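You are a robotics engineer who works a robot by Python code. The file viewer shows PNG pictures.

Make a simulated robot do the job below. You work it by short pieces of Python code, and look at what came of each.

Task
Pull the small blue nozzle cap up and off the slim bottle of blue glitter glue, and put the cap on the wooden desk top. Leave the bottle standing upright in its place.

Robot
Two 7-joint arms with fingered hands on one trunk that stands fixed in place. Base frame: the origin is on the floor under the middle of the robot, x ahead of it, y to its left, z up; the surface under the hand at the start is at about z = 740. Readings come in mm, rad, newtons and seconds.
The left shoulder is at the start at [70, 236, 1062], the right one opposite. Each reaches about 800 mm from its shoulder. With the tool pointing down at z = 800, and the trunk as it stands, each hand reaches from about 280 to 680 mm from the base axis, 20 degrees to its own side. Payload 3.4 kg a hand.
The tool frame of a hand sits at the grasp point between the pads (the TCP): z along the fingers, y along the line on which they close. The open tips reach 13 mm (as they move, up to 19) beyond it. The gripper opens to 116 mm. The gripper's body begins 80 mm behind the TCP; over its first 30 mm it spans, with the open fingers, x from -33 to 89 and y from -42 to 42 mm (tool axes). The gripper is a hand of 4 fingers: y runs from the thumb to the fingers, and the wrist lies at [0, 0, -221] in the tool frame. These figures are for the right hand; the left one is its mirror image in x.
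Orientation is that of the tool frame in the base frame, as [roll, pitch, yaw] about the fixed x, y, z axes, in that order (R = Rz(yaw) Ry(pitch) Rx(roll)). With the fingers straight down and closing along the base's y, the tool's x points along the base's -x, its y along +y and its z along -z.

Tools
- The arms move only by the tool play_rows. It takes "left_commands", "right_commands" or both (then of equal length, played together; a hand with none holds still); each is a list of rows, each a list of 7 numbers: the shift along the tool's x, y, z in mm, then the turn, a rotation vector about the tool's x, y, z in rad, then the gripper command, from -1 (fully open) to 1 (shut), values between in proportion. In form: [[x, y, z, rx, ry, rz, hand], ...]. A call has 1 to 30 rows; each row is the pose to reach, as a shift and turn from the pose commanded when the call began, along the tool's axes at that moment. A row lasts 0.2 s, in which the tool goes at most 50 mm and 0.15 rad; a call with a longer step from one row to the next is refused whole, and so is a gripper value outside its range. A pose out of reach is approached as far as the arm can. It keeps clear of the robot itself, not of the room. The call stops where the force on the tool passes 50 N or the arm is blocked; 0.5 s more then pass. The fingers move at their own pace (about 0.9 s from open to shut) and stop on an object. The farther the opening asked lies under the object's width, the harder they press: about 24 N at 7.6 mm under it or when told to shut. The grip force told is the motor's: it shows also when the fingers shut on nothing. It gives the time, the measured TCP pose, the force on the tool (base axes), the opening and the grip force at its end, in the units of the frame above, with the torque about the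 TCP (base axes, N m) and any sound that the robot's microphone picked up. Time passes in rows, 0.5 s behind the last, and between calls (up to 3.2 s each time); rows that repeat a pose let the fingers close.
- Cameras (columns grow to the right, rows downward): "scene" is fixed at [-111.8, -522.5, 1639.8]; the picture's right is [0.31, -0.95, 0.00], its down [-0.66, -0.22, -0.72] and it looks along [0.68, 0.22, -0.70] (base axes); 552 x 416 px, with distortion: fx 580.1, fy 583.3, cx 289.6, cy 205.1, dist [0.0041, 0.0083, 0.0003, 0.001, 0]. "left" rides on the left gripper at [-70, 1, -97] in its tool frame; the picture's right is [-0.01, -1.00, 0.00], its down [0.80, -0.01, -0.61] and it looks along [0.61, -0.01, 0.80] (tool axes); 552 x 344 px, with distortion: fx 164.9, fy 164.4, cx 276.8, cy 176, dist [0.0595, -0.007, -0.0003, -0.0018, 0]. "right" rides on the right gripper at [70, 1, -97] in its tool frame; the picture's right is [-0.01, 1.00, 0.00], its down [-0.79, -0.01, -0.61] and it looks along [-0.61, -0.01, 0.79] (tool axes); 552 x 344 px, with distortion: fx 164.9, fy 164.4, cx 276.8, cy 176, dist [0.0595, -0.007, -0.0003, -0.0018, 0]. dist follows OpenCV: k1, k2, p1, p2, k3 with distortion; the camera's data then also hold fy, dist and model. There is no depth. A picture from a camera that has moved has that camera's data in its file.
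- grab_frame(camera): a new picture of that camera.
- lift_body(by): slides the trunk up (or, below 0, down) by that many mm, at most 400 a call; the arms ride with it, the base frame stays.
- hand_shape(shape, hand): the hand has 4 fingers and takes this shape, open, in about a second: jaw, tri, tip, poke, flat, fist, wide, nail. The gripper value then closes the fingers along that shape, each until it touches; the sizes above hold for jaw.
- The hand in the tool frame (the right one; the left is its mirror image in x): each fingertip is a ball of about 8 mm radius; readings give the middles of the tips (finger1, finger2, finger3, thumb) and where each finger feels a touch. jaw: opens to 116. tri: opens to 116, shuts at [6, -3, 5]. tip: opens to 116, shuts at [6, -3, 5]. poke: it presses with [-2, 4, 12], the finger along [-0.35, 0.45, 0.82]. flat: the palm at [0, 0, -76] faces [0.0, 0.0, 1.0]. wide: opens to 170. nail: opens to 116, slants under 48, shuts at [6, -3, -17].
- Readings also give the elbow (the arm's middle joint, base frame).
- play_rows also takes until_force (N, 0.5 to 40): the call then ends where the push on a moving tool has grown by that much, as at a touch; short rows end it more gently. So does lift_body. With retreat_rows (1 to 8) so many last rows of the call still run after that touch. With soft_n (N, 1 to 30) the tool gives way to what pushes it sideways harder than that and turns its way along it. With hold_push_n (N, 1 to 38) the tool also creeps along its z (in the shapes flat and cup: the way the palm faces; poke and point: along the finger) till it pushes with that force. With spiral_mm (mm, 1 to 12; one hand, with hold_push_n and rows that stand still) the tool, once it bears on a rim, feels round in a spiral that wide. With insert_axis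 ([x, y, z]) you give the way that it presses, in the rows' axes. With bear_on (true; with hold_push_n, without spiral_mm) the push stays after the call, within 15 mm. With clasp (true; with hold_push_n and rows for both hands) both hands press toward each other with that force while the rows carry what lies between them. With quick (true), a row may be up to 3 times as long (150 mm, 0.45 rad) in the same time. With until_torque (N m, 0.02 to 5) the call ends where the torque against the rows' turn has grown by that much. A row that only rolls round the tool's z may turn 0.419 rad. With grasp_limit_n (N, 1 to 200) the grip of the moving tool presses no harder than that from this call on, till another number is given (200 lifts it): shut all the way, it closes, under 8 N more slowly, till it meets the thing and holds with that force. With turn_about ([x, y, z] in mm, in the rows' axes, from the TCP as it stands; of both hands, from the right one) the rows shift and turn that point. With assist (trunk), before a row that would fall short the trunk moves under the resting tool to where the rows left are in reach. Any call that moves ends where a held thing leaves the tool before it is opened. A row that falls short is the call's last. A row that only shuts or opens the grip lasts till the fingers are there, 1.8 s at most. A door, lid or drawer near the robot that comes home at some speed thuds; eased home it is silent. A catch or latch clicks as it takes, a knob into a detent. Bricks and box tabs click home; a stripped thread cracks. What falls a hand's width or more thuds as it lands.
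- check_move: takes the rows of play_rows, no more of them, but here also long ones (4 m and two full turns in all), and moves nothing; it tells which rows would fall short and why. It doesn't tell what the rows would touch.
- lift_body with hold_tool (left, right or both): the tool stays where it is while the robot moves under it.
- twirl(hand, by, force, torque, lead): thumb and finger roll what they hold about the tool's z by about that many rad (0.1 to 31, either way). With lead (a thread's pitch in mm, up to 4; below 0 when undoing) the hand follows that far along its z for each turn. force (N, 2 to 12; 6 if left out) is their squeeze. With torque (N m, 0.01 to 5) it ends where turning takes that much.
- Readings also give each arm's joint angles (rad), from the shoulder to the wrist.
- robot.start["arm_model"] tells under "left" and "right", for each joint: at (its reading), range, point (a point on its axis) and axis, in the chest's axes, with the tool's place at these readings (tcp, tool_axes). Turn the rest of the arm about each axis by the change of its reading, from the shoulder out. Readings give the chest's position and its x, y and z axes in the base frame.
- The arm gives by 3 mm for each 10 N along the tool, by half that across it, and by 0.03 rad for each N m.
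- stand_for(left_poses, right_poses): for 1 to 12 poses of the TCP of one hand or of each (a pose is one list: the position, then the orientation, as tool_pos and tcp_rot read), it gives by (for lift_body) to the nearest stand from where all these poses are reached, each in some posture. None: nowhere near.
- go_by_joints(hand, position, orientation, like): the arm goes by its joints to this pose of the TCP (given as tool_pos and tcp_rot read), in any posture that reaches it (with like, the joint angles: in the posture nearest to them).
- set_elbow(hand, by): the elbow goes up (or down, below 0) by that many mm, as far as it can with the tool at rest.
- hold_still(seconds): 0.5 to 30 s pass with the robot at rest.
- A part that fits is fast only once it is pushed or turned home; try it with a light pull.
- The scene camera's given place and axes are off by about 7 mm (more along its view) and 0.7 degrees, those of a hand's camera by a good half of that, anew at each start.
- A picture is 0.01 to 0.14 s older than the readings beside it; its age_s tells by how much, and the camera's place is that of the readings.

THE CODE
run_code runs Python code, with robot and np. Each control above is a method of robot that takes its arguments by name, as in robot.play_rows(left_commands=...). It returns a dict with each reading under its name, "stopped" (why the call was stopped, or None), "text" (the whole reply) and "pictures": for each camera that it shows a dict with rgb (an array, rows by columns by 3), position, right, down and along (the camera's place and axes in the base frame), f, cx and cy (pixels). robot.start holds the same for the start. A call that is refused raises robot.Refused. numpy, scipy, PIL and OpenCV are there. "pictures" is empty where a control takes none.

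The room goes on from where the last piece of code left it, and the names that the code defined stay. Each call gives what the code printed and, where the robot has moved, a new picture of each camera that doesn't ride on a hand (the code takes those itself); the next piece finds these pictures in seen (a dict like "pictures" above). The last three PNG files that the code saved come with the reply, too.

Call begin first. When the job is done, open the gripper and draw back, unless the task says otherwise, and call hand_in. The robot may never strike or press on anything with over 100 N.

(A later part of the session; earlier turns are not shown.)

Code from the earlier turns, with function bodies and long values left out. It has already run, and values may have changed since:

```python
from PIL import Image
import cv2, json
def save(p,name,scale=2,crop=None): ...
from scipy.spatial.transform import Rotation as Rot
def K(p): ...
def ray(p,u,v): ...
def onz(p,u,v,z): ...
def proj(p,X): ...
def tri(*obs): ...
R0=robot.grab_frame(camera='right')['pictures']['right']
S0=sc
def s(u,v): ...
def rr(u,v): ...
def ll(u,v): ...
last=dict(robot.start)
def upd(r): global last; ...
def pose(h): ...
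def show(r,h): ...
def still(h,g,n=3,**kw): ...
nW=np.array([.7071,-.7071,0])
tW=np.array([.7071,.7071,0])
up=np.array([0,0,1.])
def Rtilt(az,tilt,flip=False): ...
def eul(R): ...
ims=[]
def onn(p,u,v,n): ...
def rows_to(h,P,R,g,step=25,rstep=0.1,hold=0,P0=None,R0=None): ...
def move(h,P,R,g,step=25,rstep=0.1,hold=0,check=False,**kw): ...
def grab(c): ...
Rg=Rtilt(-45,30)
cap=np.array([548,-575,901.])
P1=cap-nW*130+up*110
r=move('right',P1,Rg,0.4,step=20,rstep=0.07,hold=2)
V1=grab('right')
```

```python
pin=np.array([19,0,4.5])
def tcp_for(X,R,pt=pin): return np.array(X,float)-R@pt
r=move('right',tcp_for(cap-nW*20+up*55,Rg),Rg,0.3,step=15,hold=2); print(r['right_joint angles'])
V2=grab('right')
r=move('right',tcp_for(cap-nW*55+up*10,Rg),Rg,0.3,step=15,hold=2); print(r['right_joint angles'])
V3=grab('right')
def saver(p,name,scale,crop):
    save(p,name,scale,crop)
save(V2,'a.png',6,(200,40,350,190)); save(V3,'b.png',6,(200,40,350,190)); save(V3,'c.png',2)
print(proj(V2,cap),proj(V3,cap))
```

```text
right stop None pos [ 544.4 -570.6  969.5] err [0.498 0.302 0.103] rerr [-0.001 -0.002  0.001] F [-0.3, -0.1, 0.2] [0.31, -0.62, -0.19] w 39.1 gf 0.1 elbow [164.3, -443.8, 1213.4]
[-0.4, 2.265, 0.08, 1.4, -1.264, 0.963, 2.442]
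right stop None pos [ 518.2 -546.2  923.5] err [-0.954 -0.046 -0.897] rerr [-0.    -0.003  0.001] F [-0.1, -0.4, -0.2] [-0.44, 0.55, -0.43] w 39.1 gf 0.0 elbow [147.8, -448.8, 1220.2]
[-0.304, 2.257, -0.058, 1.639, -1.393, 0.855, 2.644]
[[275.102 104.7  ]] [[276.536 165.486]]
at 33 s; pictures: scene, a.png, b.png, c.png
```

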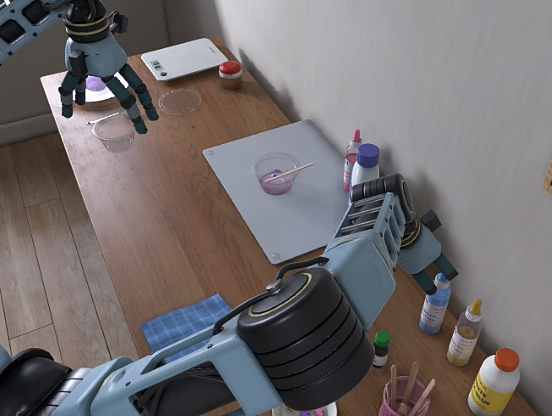

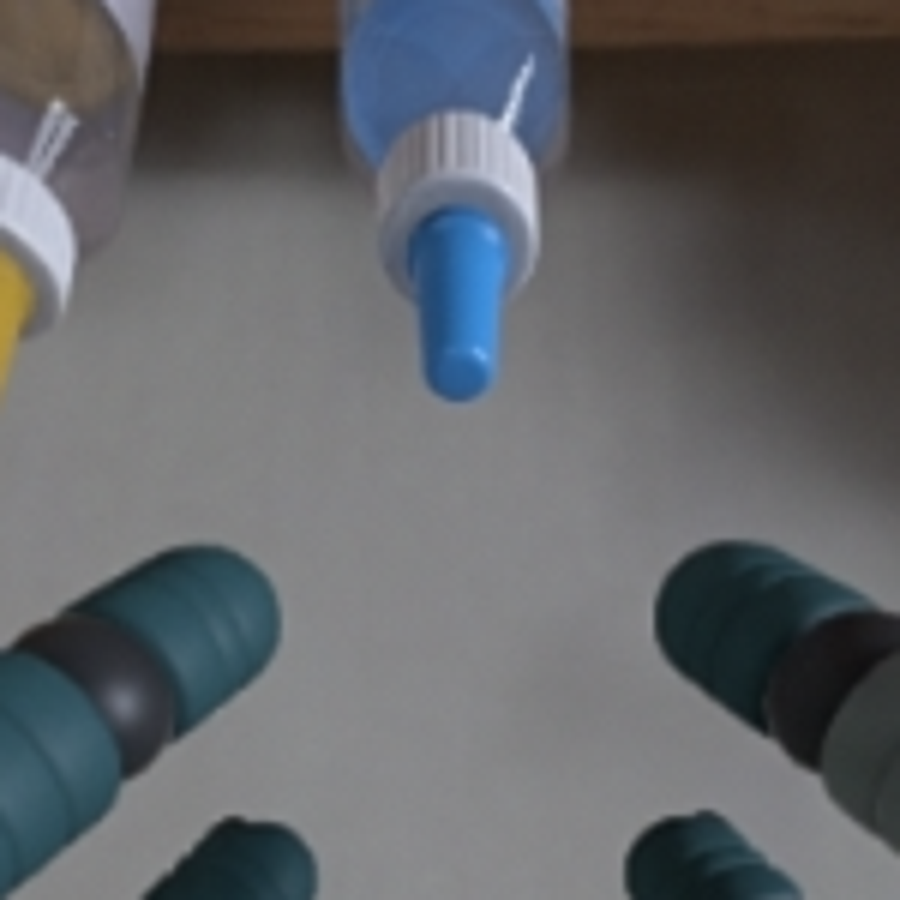

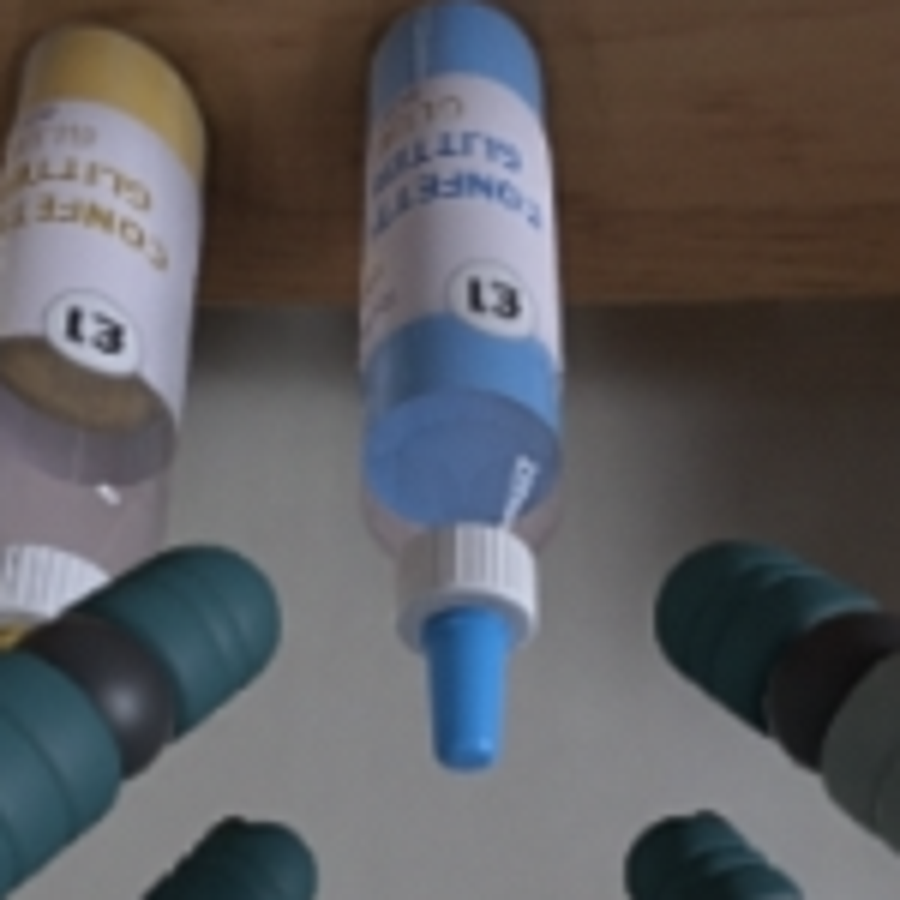

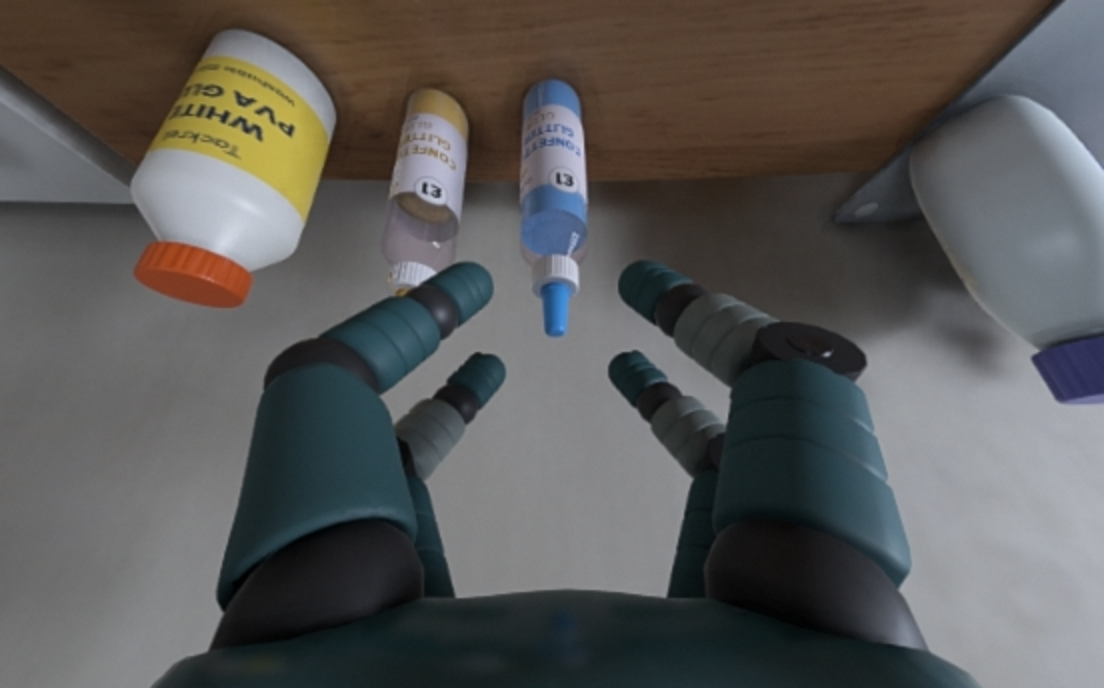

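```python
def cp(p,x0,y0,sc,u,v): return (p,x0+(u+.5)/sc-.5,y0+(v+.5)/sc-.5)
top=tri(cp(V2,200,40,6,459,374),cp(V3,200,40,6,466,757),cp(V1,0,0,2.5,691,355)); print('top',top)
print('top+scene',tri(cp(V2,200,40,6,459,374),cp(V3,200,40,6,466,757),cp(S0,360,250,6,512,110)))
print('collar',tri(cp(V2,200,40,6,459,248),cp(V3,200,40,6,468,627)))
print('collar+scene',tri(cp(V2,200,40,6,459,248),cp(V3,200,40,6,468,627),cp(S0,360,250,6,497,176)))
p,Rm=pose('right')
tips=np.array(last['right_fingertips']); print(tips)
print((proj(V3,p+tips@Rm.T)-[200,40]+.5)*6)
print((proj(V3,p+np.array([[19,27.6,4.5],[19,-27.6,4.5],[19,0,4.5]])@Rm.T)-[200,40]+.5)*6)
for nm,X,w in (('captop',top[0],62),('capbase',top[0]-up*26,90),('collar',top[0]-up*28,142),('body',top[0]-up*70,200)):
    print(nm,w/6/164.9*((X-V3['position'])@V3['along']))
print(onz(*cp(V3,200,40,6,455,2),740))
```

```text
top (array([ 544.192, -570.031,  903.878]), [0.3, 0.4, 0.7])
top+scene (array([ 548.292, -574.702,  899.911]), [1.6, 1.3, 1.0])
collar (array([ 543.974, -569.314,  880.164]), [0.1, 0.1])
collar+scene (array([ 549.171, -575.587,  872.293]), [1.7, 2.3, 1.7])
[[ 19.3  28.2   4.9]
 [-19.1  27.9   4.6]
 [-19.5 -27.9   5. ]
 [ 19.2 -28.8   5.3]]
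[[703.757 604.592]
 [662.156 867.039]
 [252.539 870.058]
 [196.527 607.256]]
[[698.662 608.707]
 [206.132 612.035]
 [452.5   611.13 ]]
captop 10.002421884873904
capbase 15.420972749213954
collar 24.440260070146493
body 37.65843819615095
[ 533.715 -560.773  740.   ]
at 33 s; pictures: none, as the robot has not moved
```

```python
def capmask(p,roi):
    x0,y0,x1,y1=roi
    im=p['rgb'][y0:y1,x0:x1].astype(float)
    return im
Vs=[]
for dt in (50,-40,0):
    r=move('right',tcp_for(cap-nW*55+up*15+tW*dt,Rg),Rg,0.0,step=12,hold=3)
    Vs.append(grab('right'))
ims=[]
for V in Vs:
    u,v=proj(V,[546,-572,888])[0]; x0,y0=int(u)-25,int(v)-30
    print(x0,y0)
    ims.append(cv2.resize(V['rgb'][y0:y0+60,x0:x0+50],None,fx=10,fy=10,interpolation=cv2.INTER_CUBIC))
Image.fromarray(np.hstack(ims)).save('a.png')
```

```text
right stop None pos [ 555.1 -512.6  930.9] err [ 0.591 -1.801  1.503] rerr [-0.002  0.004 -0.   ] F [0.3, -0.1, -0.5] [0.13, 0.18, 0.15] w 57.6 gf 0.1 elbow [184.5, -427.5, 1220.0]
right stop None pos [ 489.5 -573.3  929.3] err [-1.37   1.138 -0.097] rerr [0.    0.003 0.001] F [0.2, 0.0, -0.1] [-0.51, -0.01, 0.15] w 57.6 gf 0.1 elbow [121.2, -465.2, 1208.0]
right stop None pos [ 519.6 -545.5  928.7] err [ 0.446  0.654 -0.697] rerr [ 0.004 -0.003 -0.004] F [1.0, 0.1, -0.1] [0.44, 0.15, -0.1] w 57.6 gf 0.1 elbow [145.9, -456.3, 1214.7]
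202 117
290 120
251 120
at 38 s; pictures: scene, a.png
```

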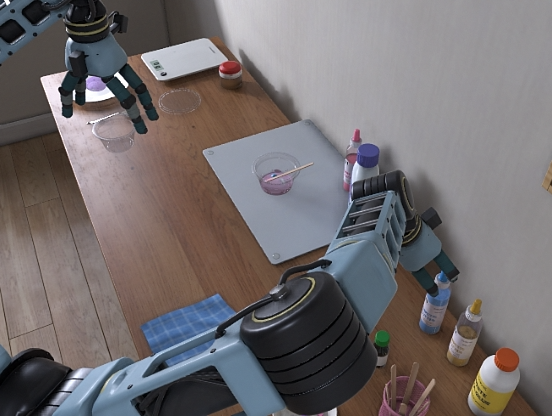

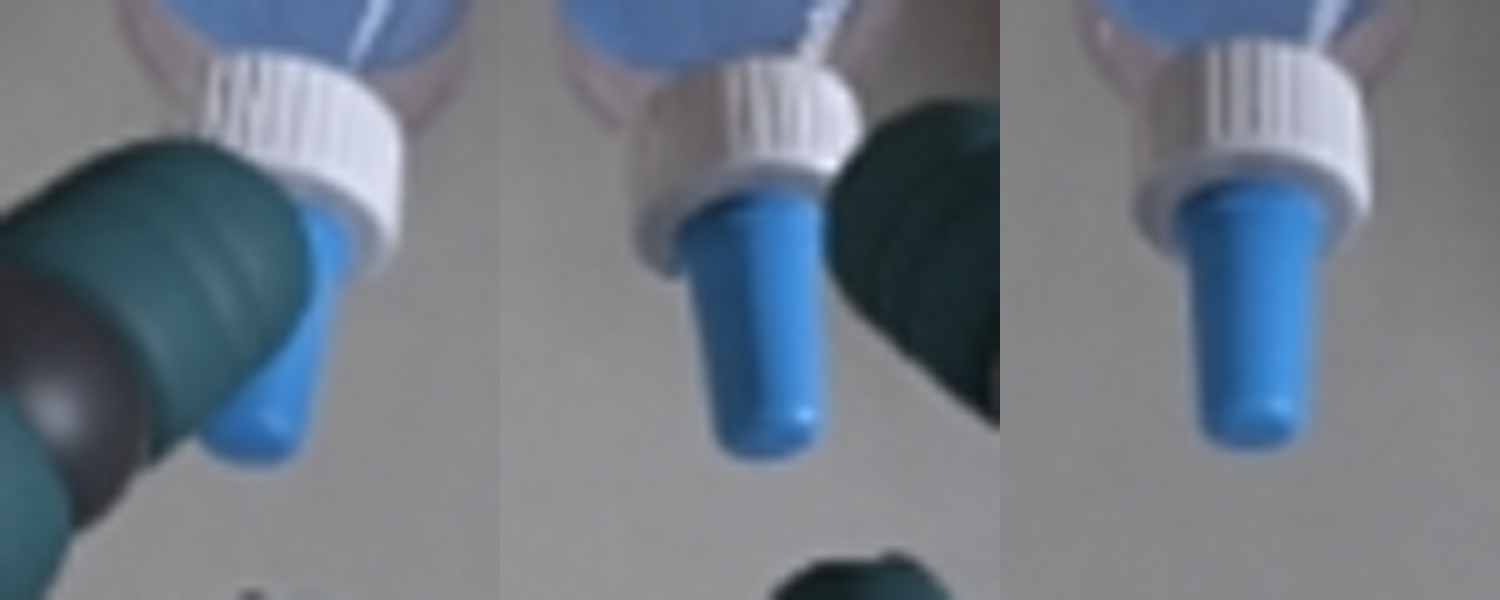

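```python
o=[cp(Vs[0],202,117,10,252,445),cp(Vs[1],290,120,10,267,442),cp(Vs[2],251,120,10,252,432)]
print(tri(*o)); print(tri(*o,cp(V2,200,40,6,459,375),cp(V3,200,40,6,466,760)))
print('collar top',tri(cp(Vs[1],290,120,10,252,228),cp(Vs[2],251,120,10,252,215),cp(V2,200,40,6,459,248),cp(V3,200,40,6,468,627)))
```

```text
(array([ 547.477, -574.221,  901.987]), [0.3, 0.5, 0.7])
(array([ 545.923, -572.231,  903.074]), [0.8, 1.0, 0.7, 1.1, 0.5])
collar top (array([ 544.636, -570.739,  878.953]), [1.0, 0.7, 0.6, 0.7])
at 38 s; pictures: none, as the robot has not moved
```

```python
C=np.array([546.2,-574.8,888.5])
r=move('right',tcp_for(C-nW*15+up*15,Rg),Rg,0.35,step=8,hold=2)
r=move('right',tcp_for(C,Rg),Rg,0.35,step=4,hold=3,until_force=4)
G0=grab('right'); save(G0,'a.png',6,(200,70,350,220))
save(grab('scene'),'b.png',7,(380,230,510,370))
p,Rm=pose('right'); print(p+Rm@pin, r['right_joint angles'])
```

```text
right stop None pos [ 546.1 -575.6  916.9] err [ 0.462 -1.362  0.003] rerr [ 0.004 -0.003 -0.004] F [-0.3, -1.2, -1.2] [0.38, -0.08, -0.21] w 36.3 gf 0.1 elbow [173.7, -452.9, 1194.9]
right stop None pos [ 556.2 -583.7  902.5] err [-0.044  1.144  0.603] rerr [-0.005  0.003  0.006] F [0.7, -0.6, 0.0] [0.06, -0.55, -0.22] w 36.3 gf 0.2 elbow [186.5, -451.8, 1186.6]
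[ 546.06  -573.779  889.083] [-0.592, 2.231, 0.117, 1.351, -1.316, 0.833, 2.478]
at 42 s; pictures: scene, a.png, b.png
```

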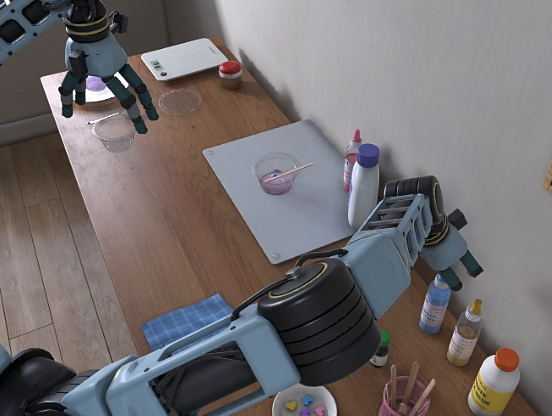

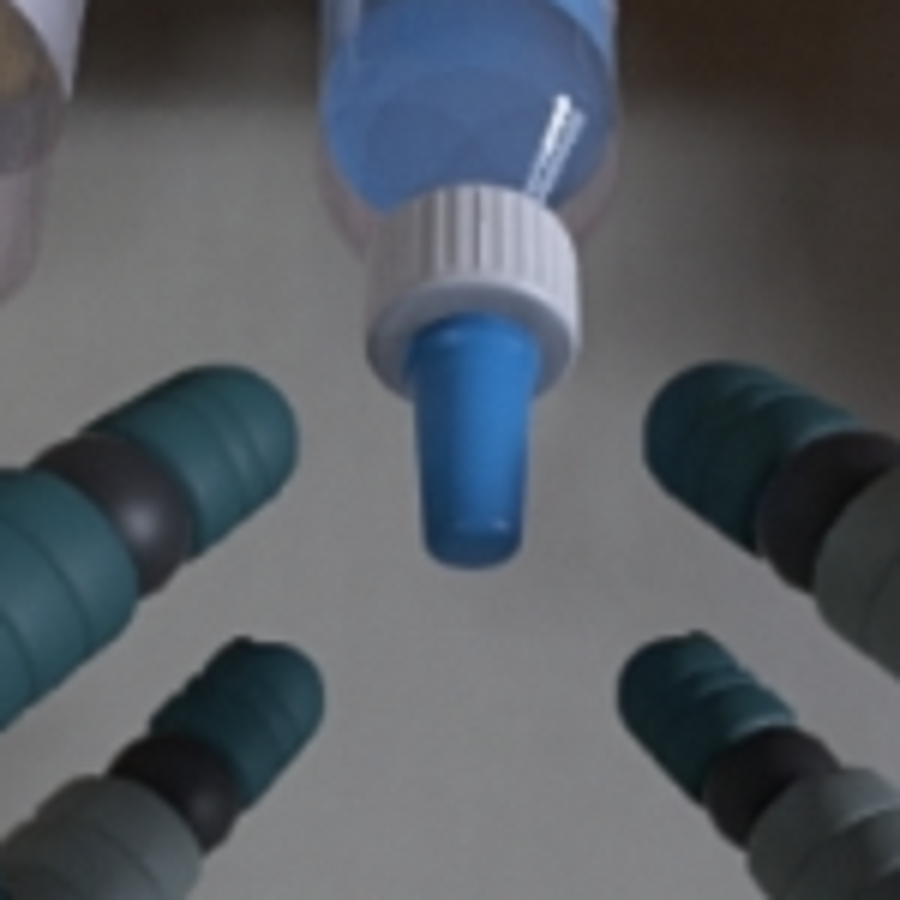

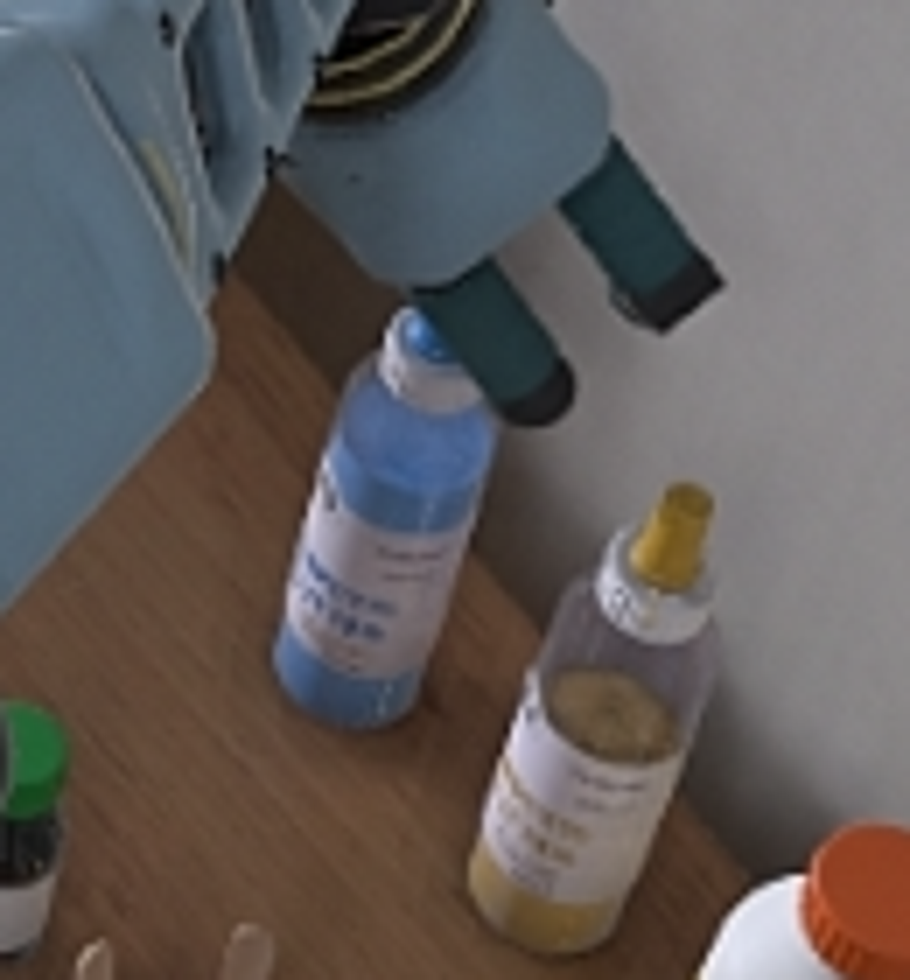

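```python
r=upd(robot.hold_still(seconds=2)); print(r['right_mean force'] if 'right_mean force' in r else r['text'])
r=upd(robot.play_rows(right_commands=[[0,0,0,0,0,0,g] for g in (0.45,0.55,0.62,0.68,0.74,0.8,0.9,1,1,1)],grasp_limit_n=12)); show(r,'right')
G1=grab('right'); save(G1,'a.png',6,(200,30,350,220))
r=upd(robot.hold_still(seconds=2)); show(r,'right')
```

```text
[0.25, 0.07, 0.0]
stopped None t 47.7
   right_tool_pos [556.0, -583.5, 903.0]
   right_tcp_rot [-3.135, 0.525, 2.365]
   right_ft_force [-0.5, 0.5, 1.0]
   right_mean force [0.19, -0.08, -0.02]
   right_wrist_torque [0.04, 0.02, -0.01]
   right_gripper_width 9.9
   right_finger_force 11.9
   right_shape jaw
   right_fingertips [[18.4, 9.1, 2.9], [-18.3, 6.7, 2.0], [-19.0, -4.9, 2.1], [19.2, -11.5, 4.5]]
   right_touch [[17.6, 3.6, 4.1], None, None, [17.5, -6.9, 5.1]]
   right_joint angles [-0.592, 2.231, 0.117, 1.351, -1.314, 0.833, 2.478]
   right_elbow [186.5, -451.8, 1186.6]
stopped None t 49.7
   right_tool_pos [556.0, -583.5, 903.0]
   right_tcp_rot [-3.135, 0.523, 2.364]
   right_ft_force [0.5, 0.8, 1.1]
   right_mean force [-0.11, 0.13, 1.27]
   right_wrist_torque [0.0, 0.03, 0.0]
   right_gripper_width 9.6
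   right_finger_force 12.2
   right_shape jaw
   right_fingertips [[18.4, 9.1, 2.9], [-18.3, 6.7, 2.0], [-19.0, -4.9, 2.1], [19.2, -11.5, 4.5]]
   right_touch [[16.4, 3.5, 4.4], None, None, [17.3, -7.3, 4.5]]
   right_joint angles [-0.592, 2.232, 0.119, 1.351, -1.314, 0.833, 2.478]
   right_elbow [186.5, -451.8, 1186.6]
at 50 s; pictures: scene, a.png
```

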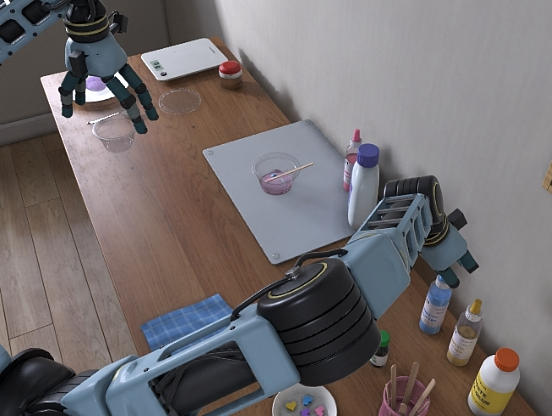

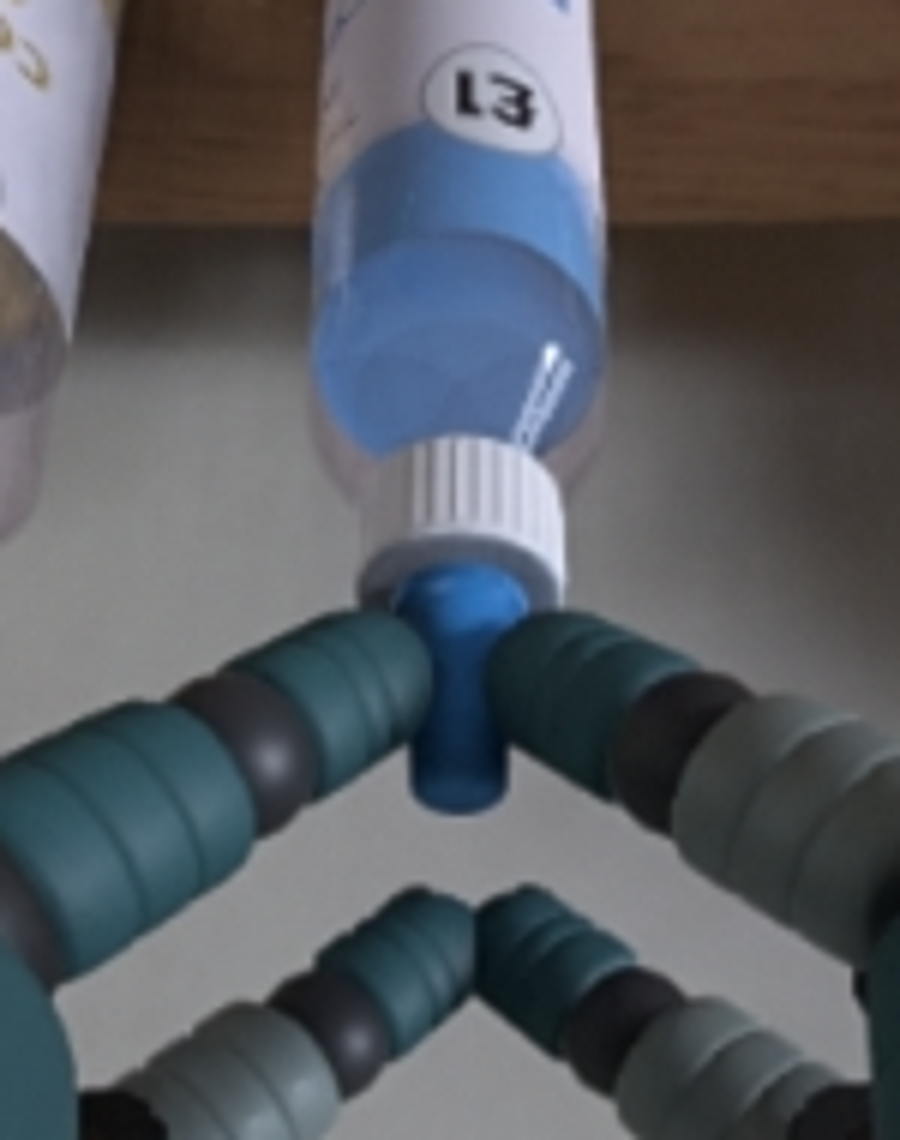

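```python
Sb=grab('scene'); G1=grab('right')
pG,RG=pose('right')
r=move('right',pG+up*6,RG,1,step=0.75,hold=3)
r=upd(robot.hold_still(seconds=2)); show(r,'right')
G2=grab('right'); Sa=grab('scene')
def side(ps,crop,sc,name):
    x0,y0,x1,y1=crop
    Image.fromarray(np.hstack([cv2.resize(p['rgb'][y0:y1,x0:x1],None,fx=sc,fy=sc,interpolation=cv2.INTER_CUBIC) for p in ps])).save(name)
side([G1,G2],(220,0,330,180),6,'a.png'); side([Sb,Sa],(400,255,480,350),8,'b.png')
```

```text
right stop None pos [ 555.7 -584.5  908.3] err [-0.3 -1.  -0.7] rerr [-0.002 -0.001 -0.001] F [-0.2, 0.5, -1.7] [0.07, -0.08, -1.19] w 9.6 gf 11.5 elbow [183.0, -449.8, 1187.4]
   right_touch [[17.2, 3.6, 5.2], None, None, [17.2, -6.8, 5.4]]
stopped None t 54.2
   right_tool_pos [555.7, -584.6, 908.3]
   right_tcp_rot [-3.134, 0.525, 2.364]
   right_ft_force [0.1, -0.3, -0.7]
   right_mean force [-0.11, -0.06, -1.08]
   right_wrist_torque [0.02, -0.04, 0.0]
   right_gripper_width 9.6
   right_finger_force 11.6
   right_shape jaw
   right_fingertips [[18.4, 9.1, 2.9], [-18.3, 6.7, 2.0], [-19.0, -4.9, 2.1], [19.2, -11.5, 4.5]]
   right_touch [[17.2, 4.0, 5.3], None, None, [16.7, -6.3, 4.7]]
   right_joint angles [-0.583, 2.234, 0.12, 1.346, -1.307, 0.845, 2.47]
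   right_elbow [183.0, -449.8, 1187.4]
at 54 s; pictures: scene, a.png, b.png
```

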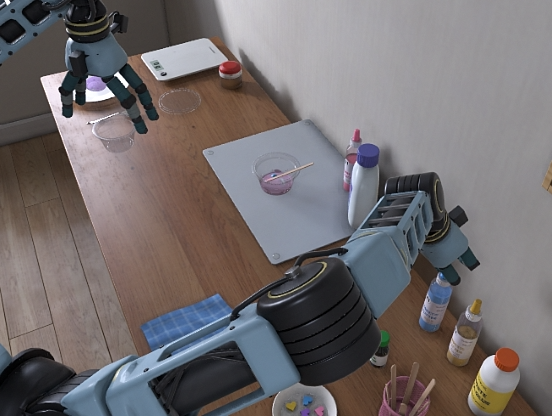

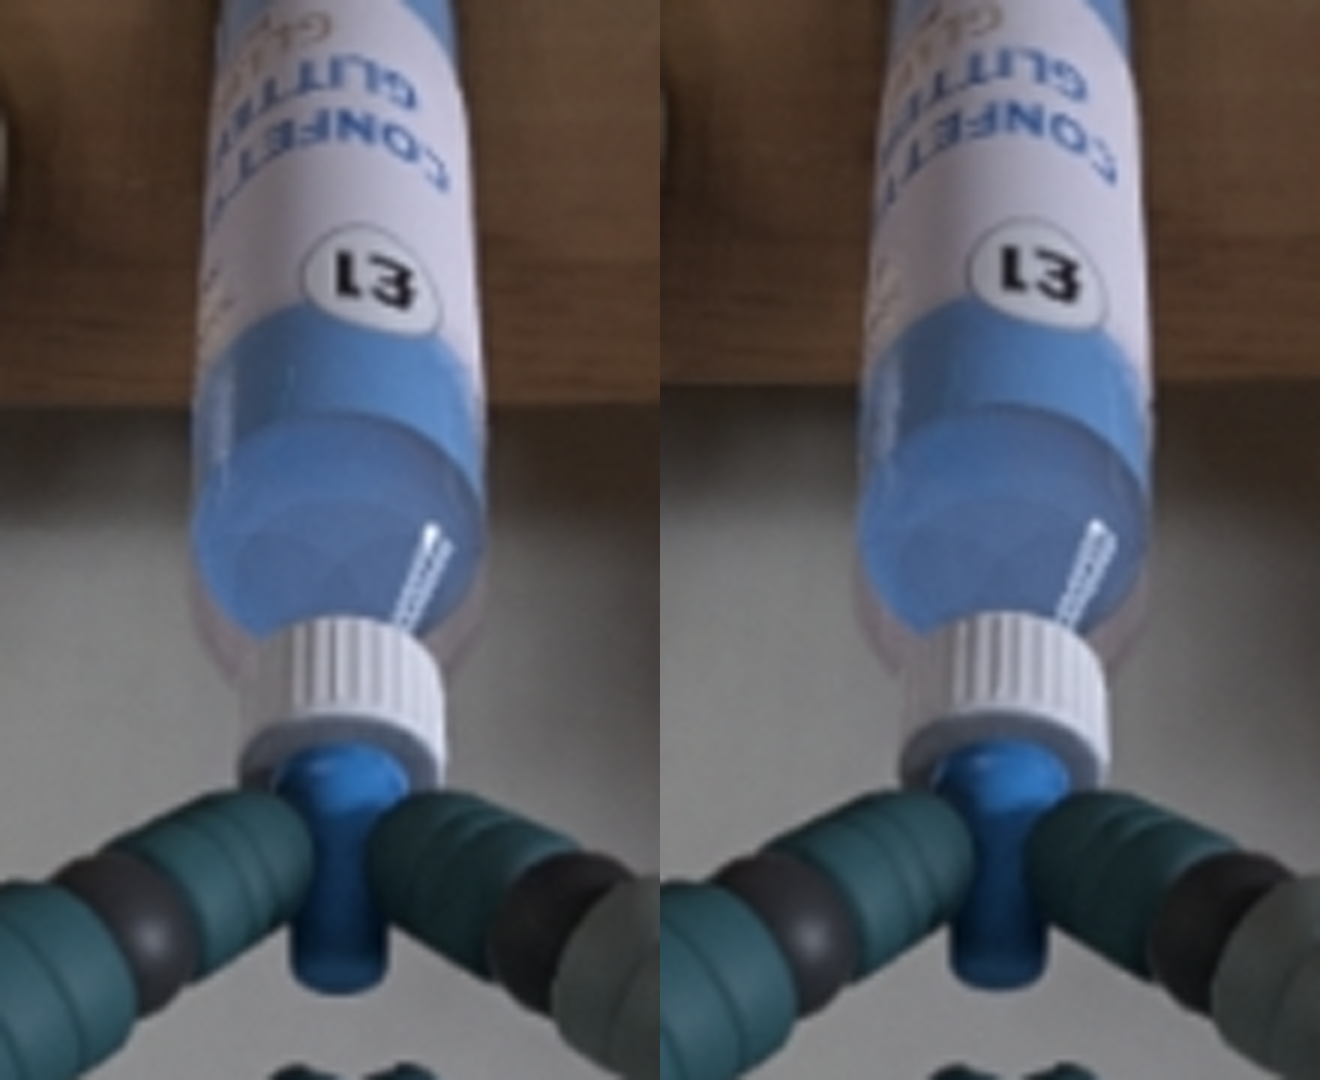

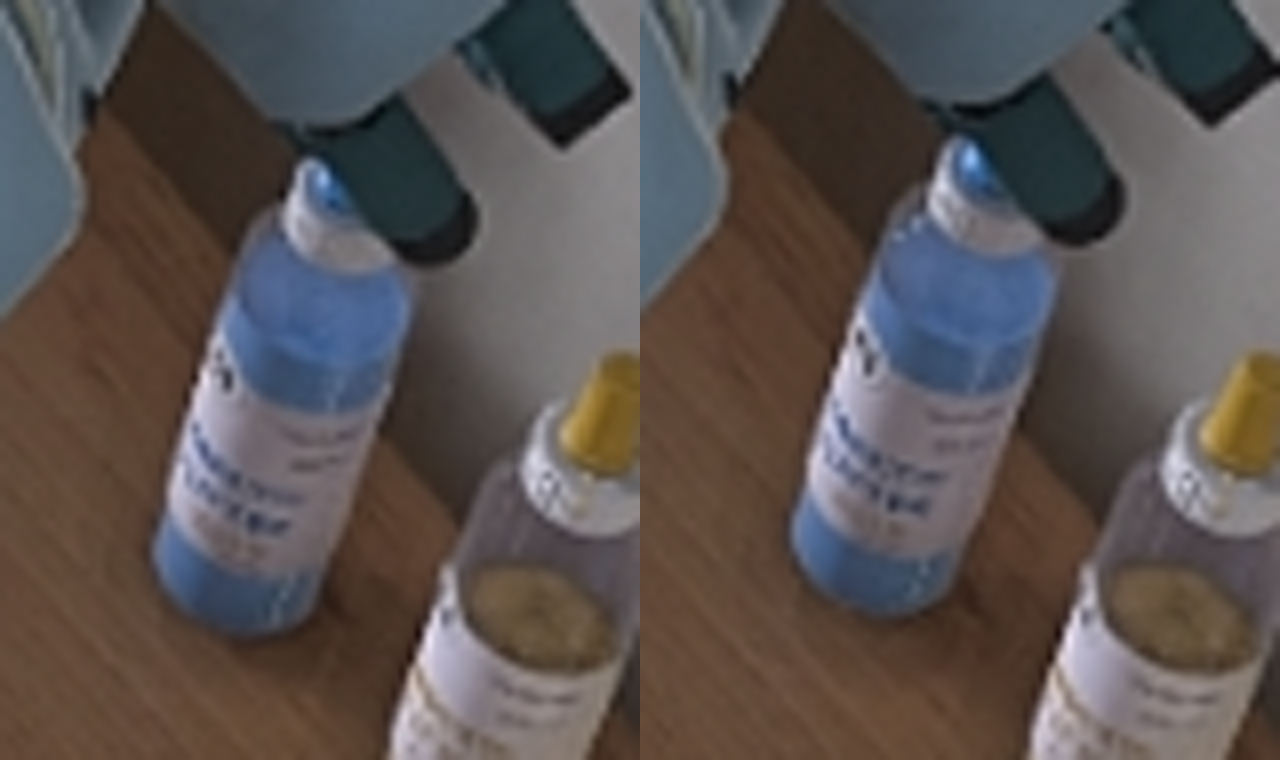

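```python
r=move('right',pG+up*0.3,RG,1,step=0.7,hold=3)
r=upd(robot.hold_still(seconds=1)); print(r['right_mean force'])
r=upd(robot.play_rows(right_commands=[[0,0,0,0,0,0,g] for g in (0.86,0.82,0.78,0.72,0.65,0.55,0.45,0.35,0.35)])); show(r,'right')
G3=grab('right')
side([G0,G3],(220,0,330,180),6,'a.png')
```

```text
right stop None pos [ 555.7 -583.9  903.7] err [-0.3 -0.4  0.4] rerr [-0.002 -0.001 -0.001] F [0.1, 0.3, -0.2] [0.11, 0.4, -0.41] w 9.6 gf 11.4 elbow [191.0, -448.8, 1188.2]
   right_touch [[16.6, 3.3, 5.3], None, None, [17.5, -7.2, 5.2]]
[0.19, -0.03, -0.15]
stopped None t 60.7
   right_tool_pos [555.7, -583.9, 903.7]
   right_tcp_rot [-3.134, 0.525, 2.364]
   right_ft_force [-1.0, 0.4, -0.3]
   right_mean force [0.14, 0.22, 0.23]
   right_wrist_torque [0.04, 0.03, 0.0]
   right_gripper_width 37.2
   right_finger_force 0.0
   right_shape jaw
   right_fingertips [[19.4, 25.8, 4.9], [-18.7, 27.2, 4.7], [-19.1, -27.3, 4.4], [19.0, -27.0, 5.1]]
   right_joint angles [-0.59, 2.236, 0.117, 1.354, -1.314, 0.833, 2.484]
   right_elbow [191.0, -448.8, 1188.2]
at 61 s; pictures: scene, a.png
```

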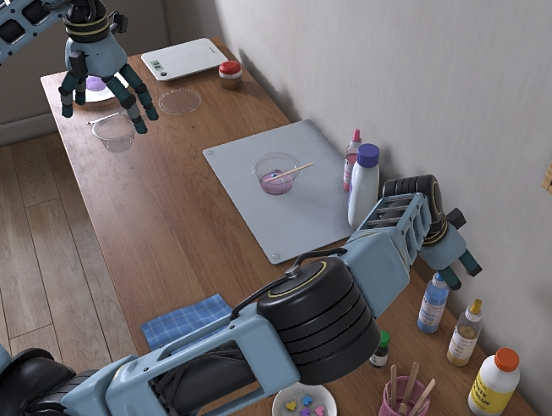

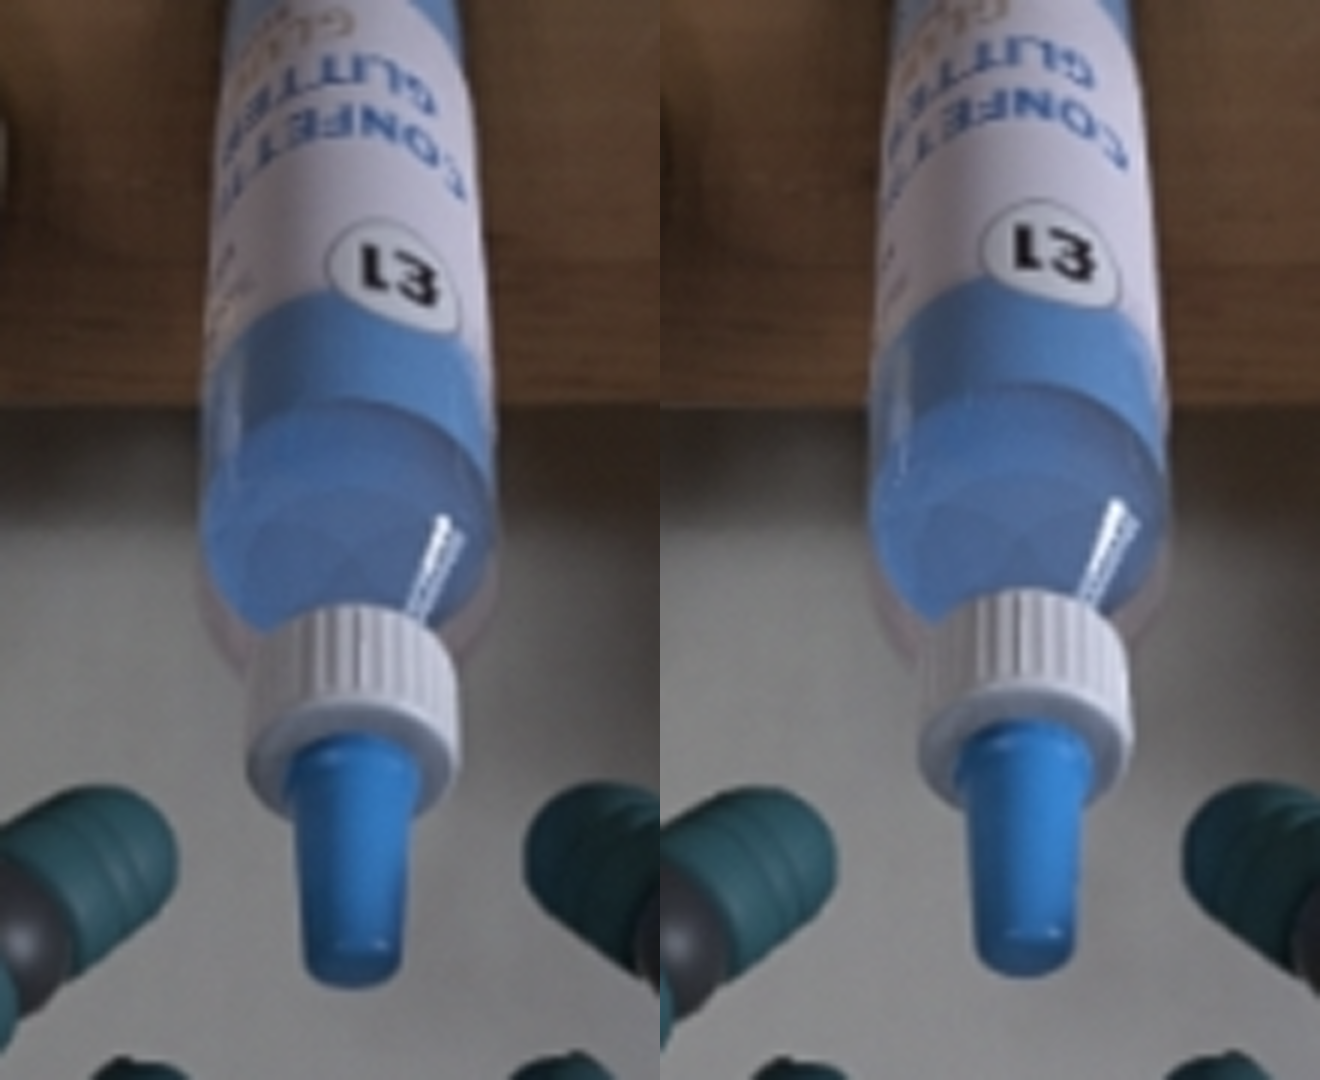

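```python
p,Rm=pose('right')
r=move('right',p+up*35-nW*15,Rg,0.35,step=7)
r=move('right',P1,Rg,0.35,step=20,hold=2)
AM=robot.start['arm_model']
def fk(h,q):
    m=AM[h]; T=np.eye(4); pts=[]
    for i in range(7):
        a=np.array(m['axis'][i]);a/=np.linalg.norm(a);pt=np.array(m['point'][i])
        pts.append(T[:3,:3]@pt+T[:3,3])
        Ri=Rot.from_rotvec(a*(q[i]-m['at'][i])).as_matrix()
        Ti=np.eye(4);Ti[:3,:3]=Ri;Ti[:3,3]=pt-Ri@pt;T=T@Ti
    c=np.array(last['chest position']);A=np.array(last['chest axes']).T
    return c+A@(T[:3,:3]@np.array(m['tcp'])+T[:3,3]),A@T[:3,:3]@np.array(m['tool_axes']).T,np.array(pts)@A.T+c
print(fk('right',last['right_joint angles'])[:2],pose('right'))
from scipy.optimize import least_squares
def ik(h,P,R,q0,w=0.02):
    rg=np.array(AM[h]['range']);q0=np.clip(q0,rg[:,0]+1e-3,rg[:,1]-1e-3)
    def f(q):
        p,Rm,_=fk(h,q); return np.r_[(p-P)/100,Rot.from_matrix(Rm@R.T).as_rotvec(),w*(q-q0)]
    s_=least_squares(f,q0,bounds=(rg[:,0],rg[:,1]))
    return s_.x,np.linalg.norm(s_.fun[:6])
rng=np.random.default_rng(0)
B=np.array([546.5,-573.5,814.])
Rs=Rtilt(-72,78,True)
rg=np.array(AM['right']['range'])
for i in range(14):
    q,e=ik('right',B,Rs,rng.uniform(rg[:,0],rg[:,1]),0.005)
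    if e<0.01: print(q,fk('right',q)[2][3],fk('right',q)[2][5])
Sx=grab('scene'); save(Sx,'a.png',2)
```

```text
right stop None pos [ 545.9 -573.3  937.3] err [ 0.806 -0.006 -1.4  ] rerr [0.003 0.003 0.004] F [-0.2, -0.2, -0.9] None w 37.2 gf 0.1 elbow [174.4, -449.8, 1203.6]
right stop None pos [ 455.2 -483.2 1010.8] err [-0.877 -0.123 -0.2  ] rerr [ 0.001 -0.003  0.   ] F [0.2, 0.5, 1.1] [-0.6, 0.46, 0.12] w 37.2 gf 0.0 elbow [74.6, -438.9, 1245.9]
(array([ 453.493, -481.357, 1011.421]), array([[-0.611,  0.707,  0.356],
       [ 0.612,  0.707, -0.355],
       [-0.503,  0.001, -0.864]])) (array([ 455.2, -483.2, 1010.8]), array([[-0.611,  0.707,  0.356],
       [ 0.613,  0.707, -0.353],
       [-0.501,  0.002, -0.865]]))
[ 0.625  0.932 -0.851  1.429  2.862  1.562  0.175] [ 191.508 -443.13   925.505] [ 479.515 -367.554  860.022]
[ 1.757 -0.129  2.566  1.429 -1.618  0.721  1.292] [ 343.813 -216.535 1087.482] [ 479.573 -367.549  860.078]
[ 1.473  0.986 -2.084  1.429 -2.862  1.562  0.61 ] [ 240.434 -450.59  1030.05 ] [ 479.548 -367.562  860.11 ]
[ 1.012  1.032 -1.426  1.429 -0.008 -1.592 -2.755] [ 212.502 -456.614  976.956] [ 479.562 -367.524  859.96 ]
[ 0.896  1.018 -1.262  1.429 -0.079 -1.59  -2.811] [ 206.43  -454.869  963.428] [ 479.582 -367.52   859.965]
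[ 1.447 -0.401  2.046  1.428  2.155 -0.367 -2.037] [ 328.878 -152.811 1015.311] [ 479.573 -367.525  859.95 ]
[ 0.347  0.594 -0.232  1.429 -0.704 -1.393  3.002] [ 175.228 -383.963  853.547] [ 479.589 -367.528  860.018]
[ 0.782 -0.401  1.095  1.428 -1.957 -0.442  2.722] [ 264.418 -152.894  884.126] [ 479.593 -367.526  860.008]
at 65 s; pictures: scene, a.png
```

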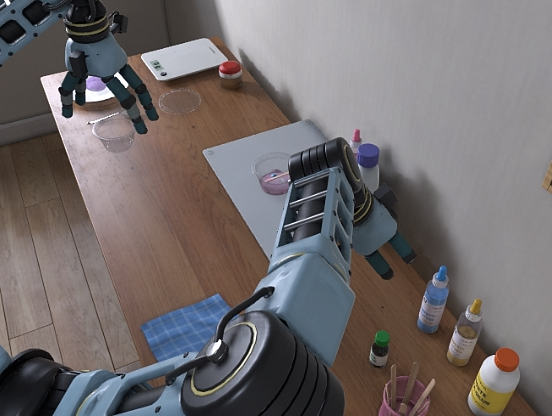

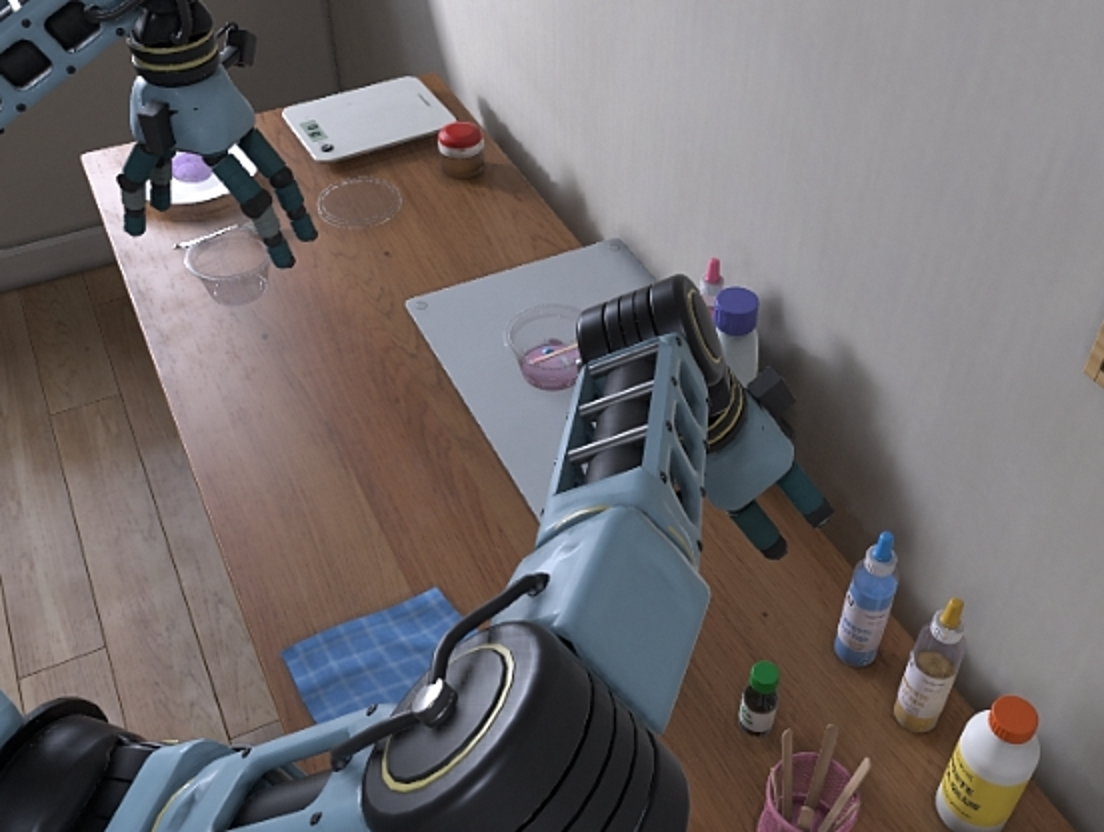

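```python
im=cv2.resize(V3['rgb'][20:190,220:340],None,fx=6,fy=6,interpolation=cv2.INTER_CUBIC).copy()
for z in (740,796,833,845,855,865,877,902):
    for sgn in (-1,1):
        uv=(proj(V3,np.array([547,-573.5,z])+sgn*19*tW)[0]-[220,20]+.5)*6
        cv2.circle(im,(int(uv[0]),int(uv[1])),3,(255,0,0),-1)
    cv2.putText(im,str(z),(int(uv[0])+10,int(uv[1])),0,0.6,(255,255,0),1)
Image.fromarray(im).save('a.png')
print('green',tri(cp(Sx,0,0,2,765,671),cp(R0,240,90,6,624,625),cp(V1,0,0,2.5,641,35)))
print('sticks',tri(cp(Sx,0,0,2,787,731),cp(V1,0,0,2.5,441,95)),tri(cp(Sx,0,0,2,832,727),cp(V1,0,0,2.5,364,108)))
Rs=Rtilt(-76,75,True)
dS=np.array([np.cos(np.radians(-76)),np.sin(np.radians(-76)),0])
p,Rm=pose('right')
Ra=Rm@Rot.from_rotvec([0,0,-2.2]).as_matrix()
PA=np.array([546.5,-573.5,980])-dS*50
rowsA=rows_to('right',p,Ra,0.0,step=25,rstep=0.2)
rb=[float(a) for a in np.r_[Rm.T@(PA-p),Rot.from_matrix(Rm.T@Rs).as_rotvec(),0]]
rc=[float(a) for a in np.r_[Rm.T@(np.array([546.5,-573.5,816])-p),Rot.from_matrix(Rm.T@Rs).as_rotvec(),0]]
print(robot.check_move(right_commands=rowsA+[rb,rc])['text'])
```

```text
green (array([ 445.389, -500.552,  814.133]), [2.2, 1.0, 1.2])
sticks (array([ 377.265, -536.267,  869.956]), [13.4, 13.4]) (array([ 368.134, -559.486,  886.588]), [0.8, 0.8])
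right hand would fall short: row 13 (row 13: joint 1, 2 at its end (1 is at the shoulder); short by 22.0 mm and 0.0 rad; another posture of the arm reaches the last pose; with assist the robot looks for a place from which the rows are in reach)
right fingertips at the last pose, as now bent (base frame): [[524.0, -588.0, 834.0], [521.0, -579.0, 798.0], [573.0, -566.0, 798.0], [576.0, -576.0, 834.0]]
at 65 s; pictures: scene, a.png
```

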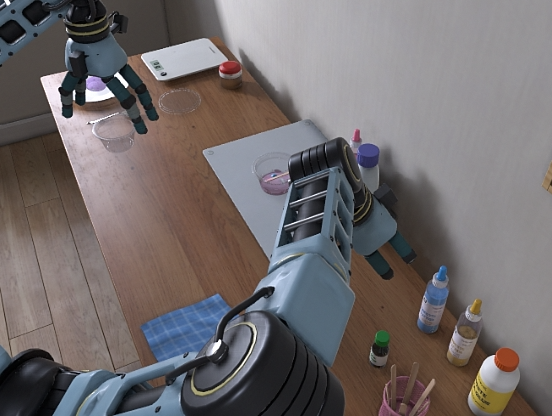

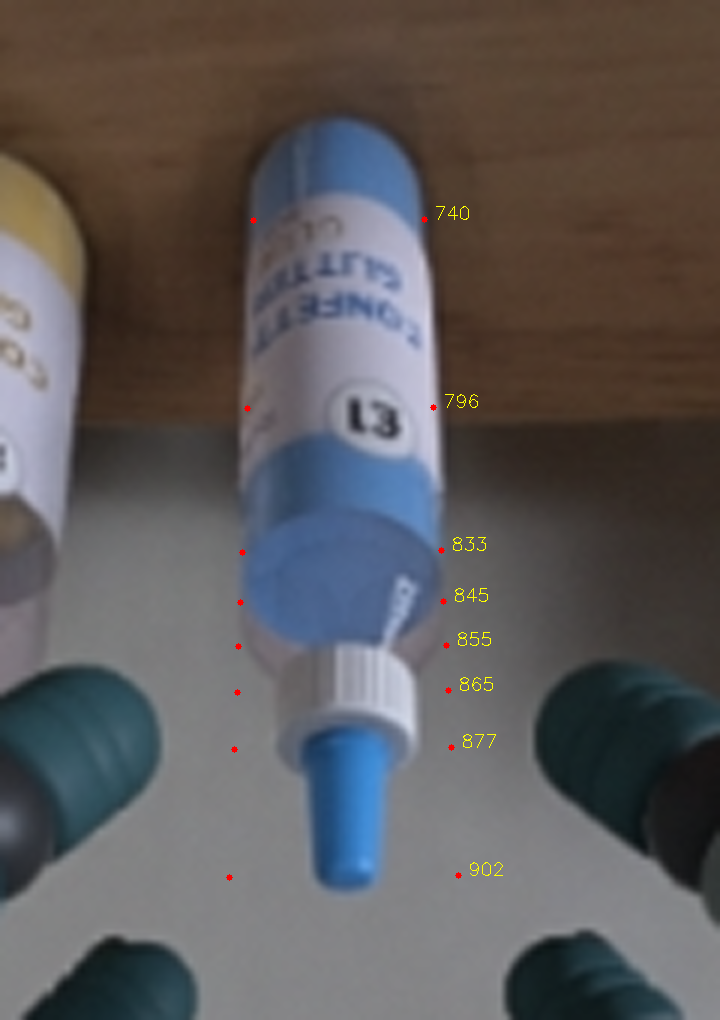

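```python
r=still('left',0.9,6)
L1=grab('left'); save(L1,'a.png',2.5)
for z in (740,850,950,1000): print(z,proj(L1,[147,-349,z])*2.5, proj(R0,[147,-349,z])*2, proj(S0,[147,-349,z]))
```

```text
740 [[913.503 491.328]] [[924.972  79.027]] [[231.385 506.164]]
850 [[950.592 551.276]] [[1086.964   70.508]] [[225.532 476.206]]
950 [[997.972 627.002]] [[1384.918   69.515]] [[219.093 443.287]]
1000 [[1029.28   676.689]] [[1394.412  144.378]] [[215.365 424.24 ]]
at 68 s; pictures: scene, a.png
```

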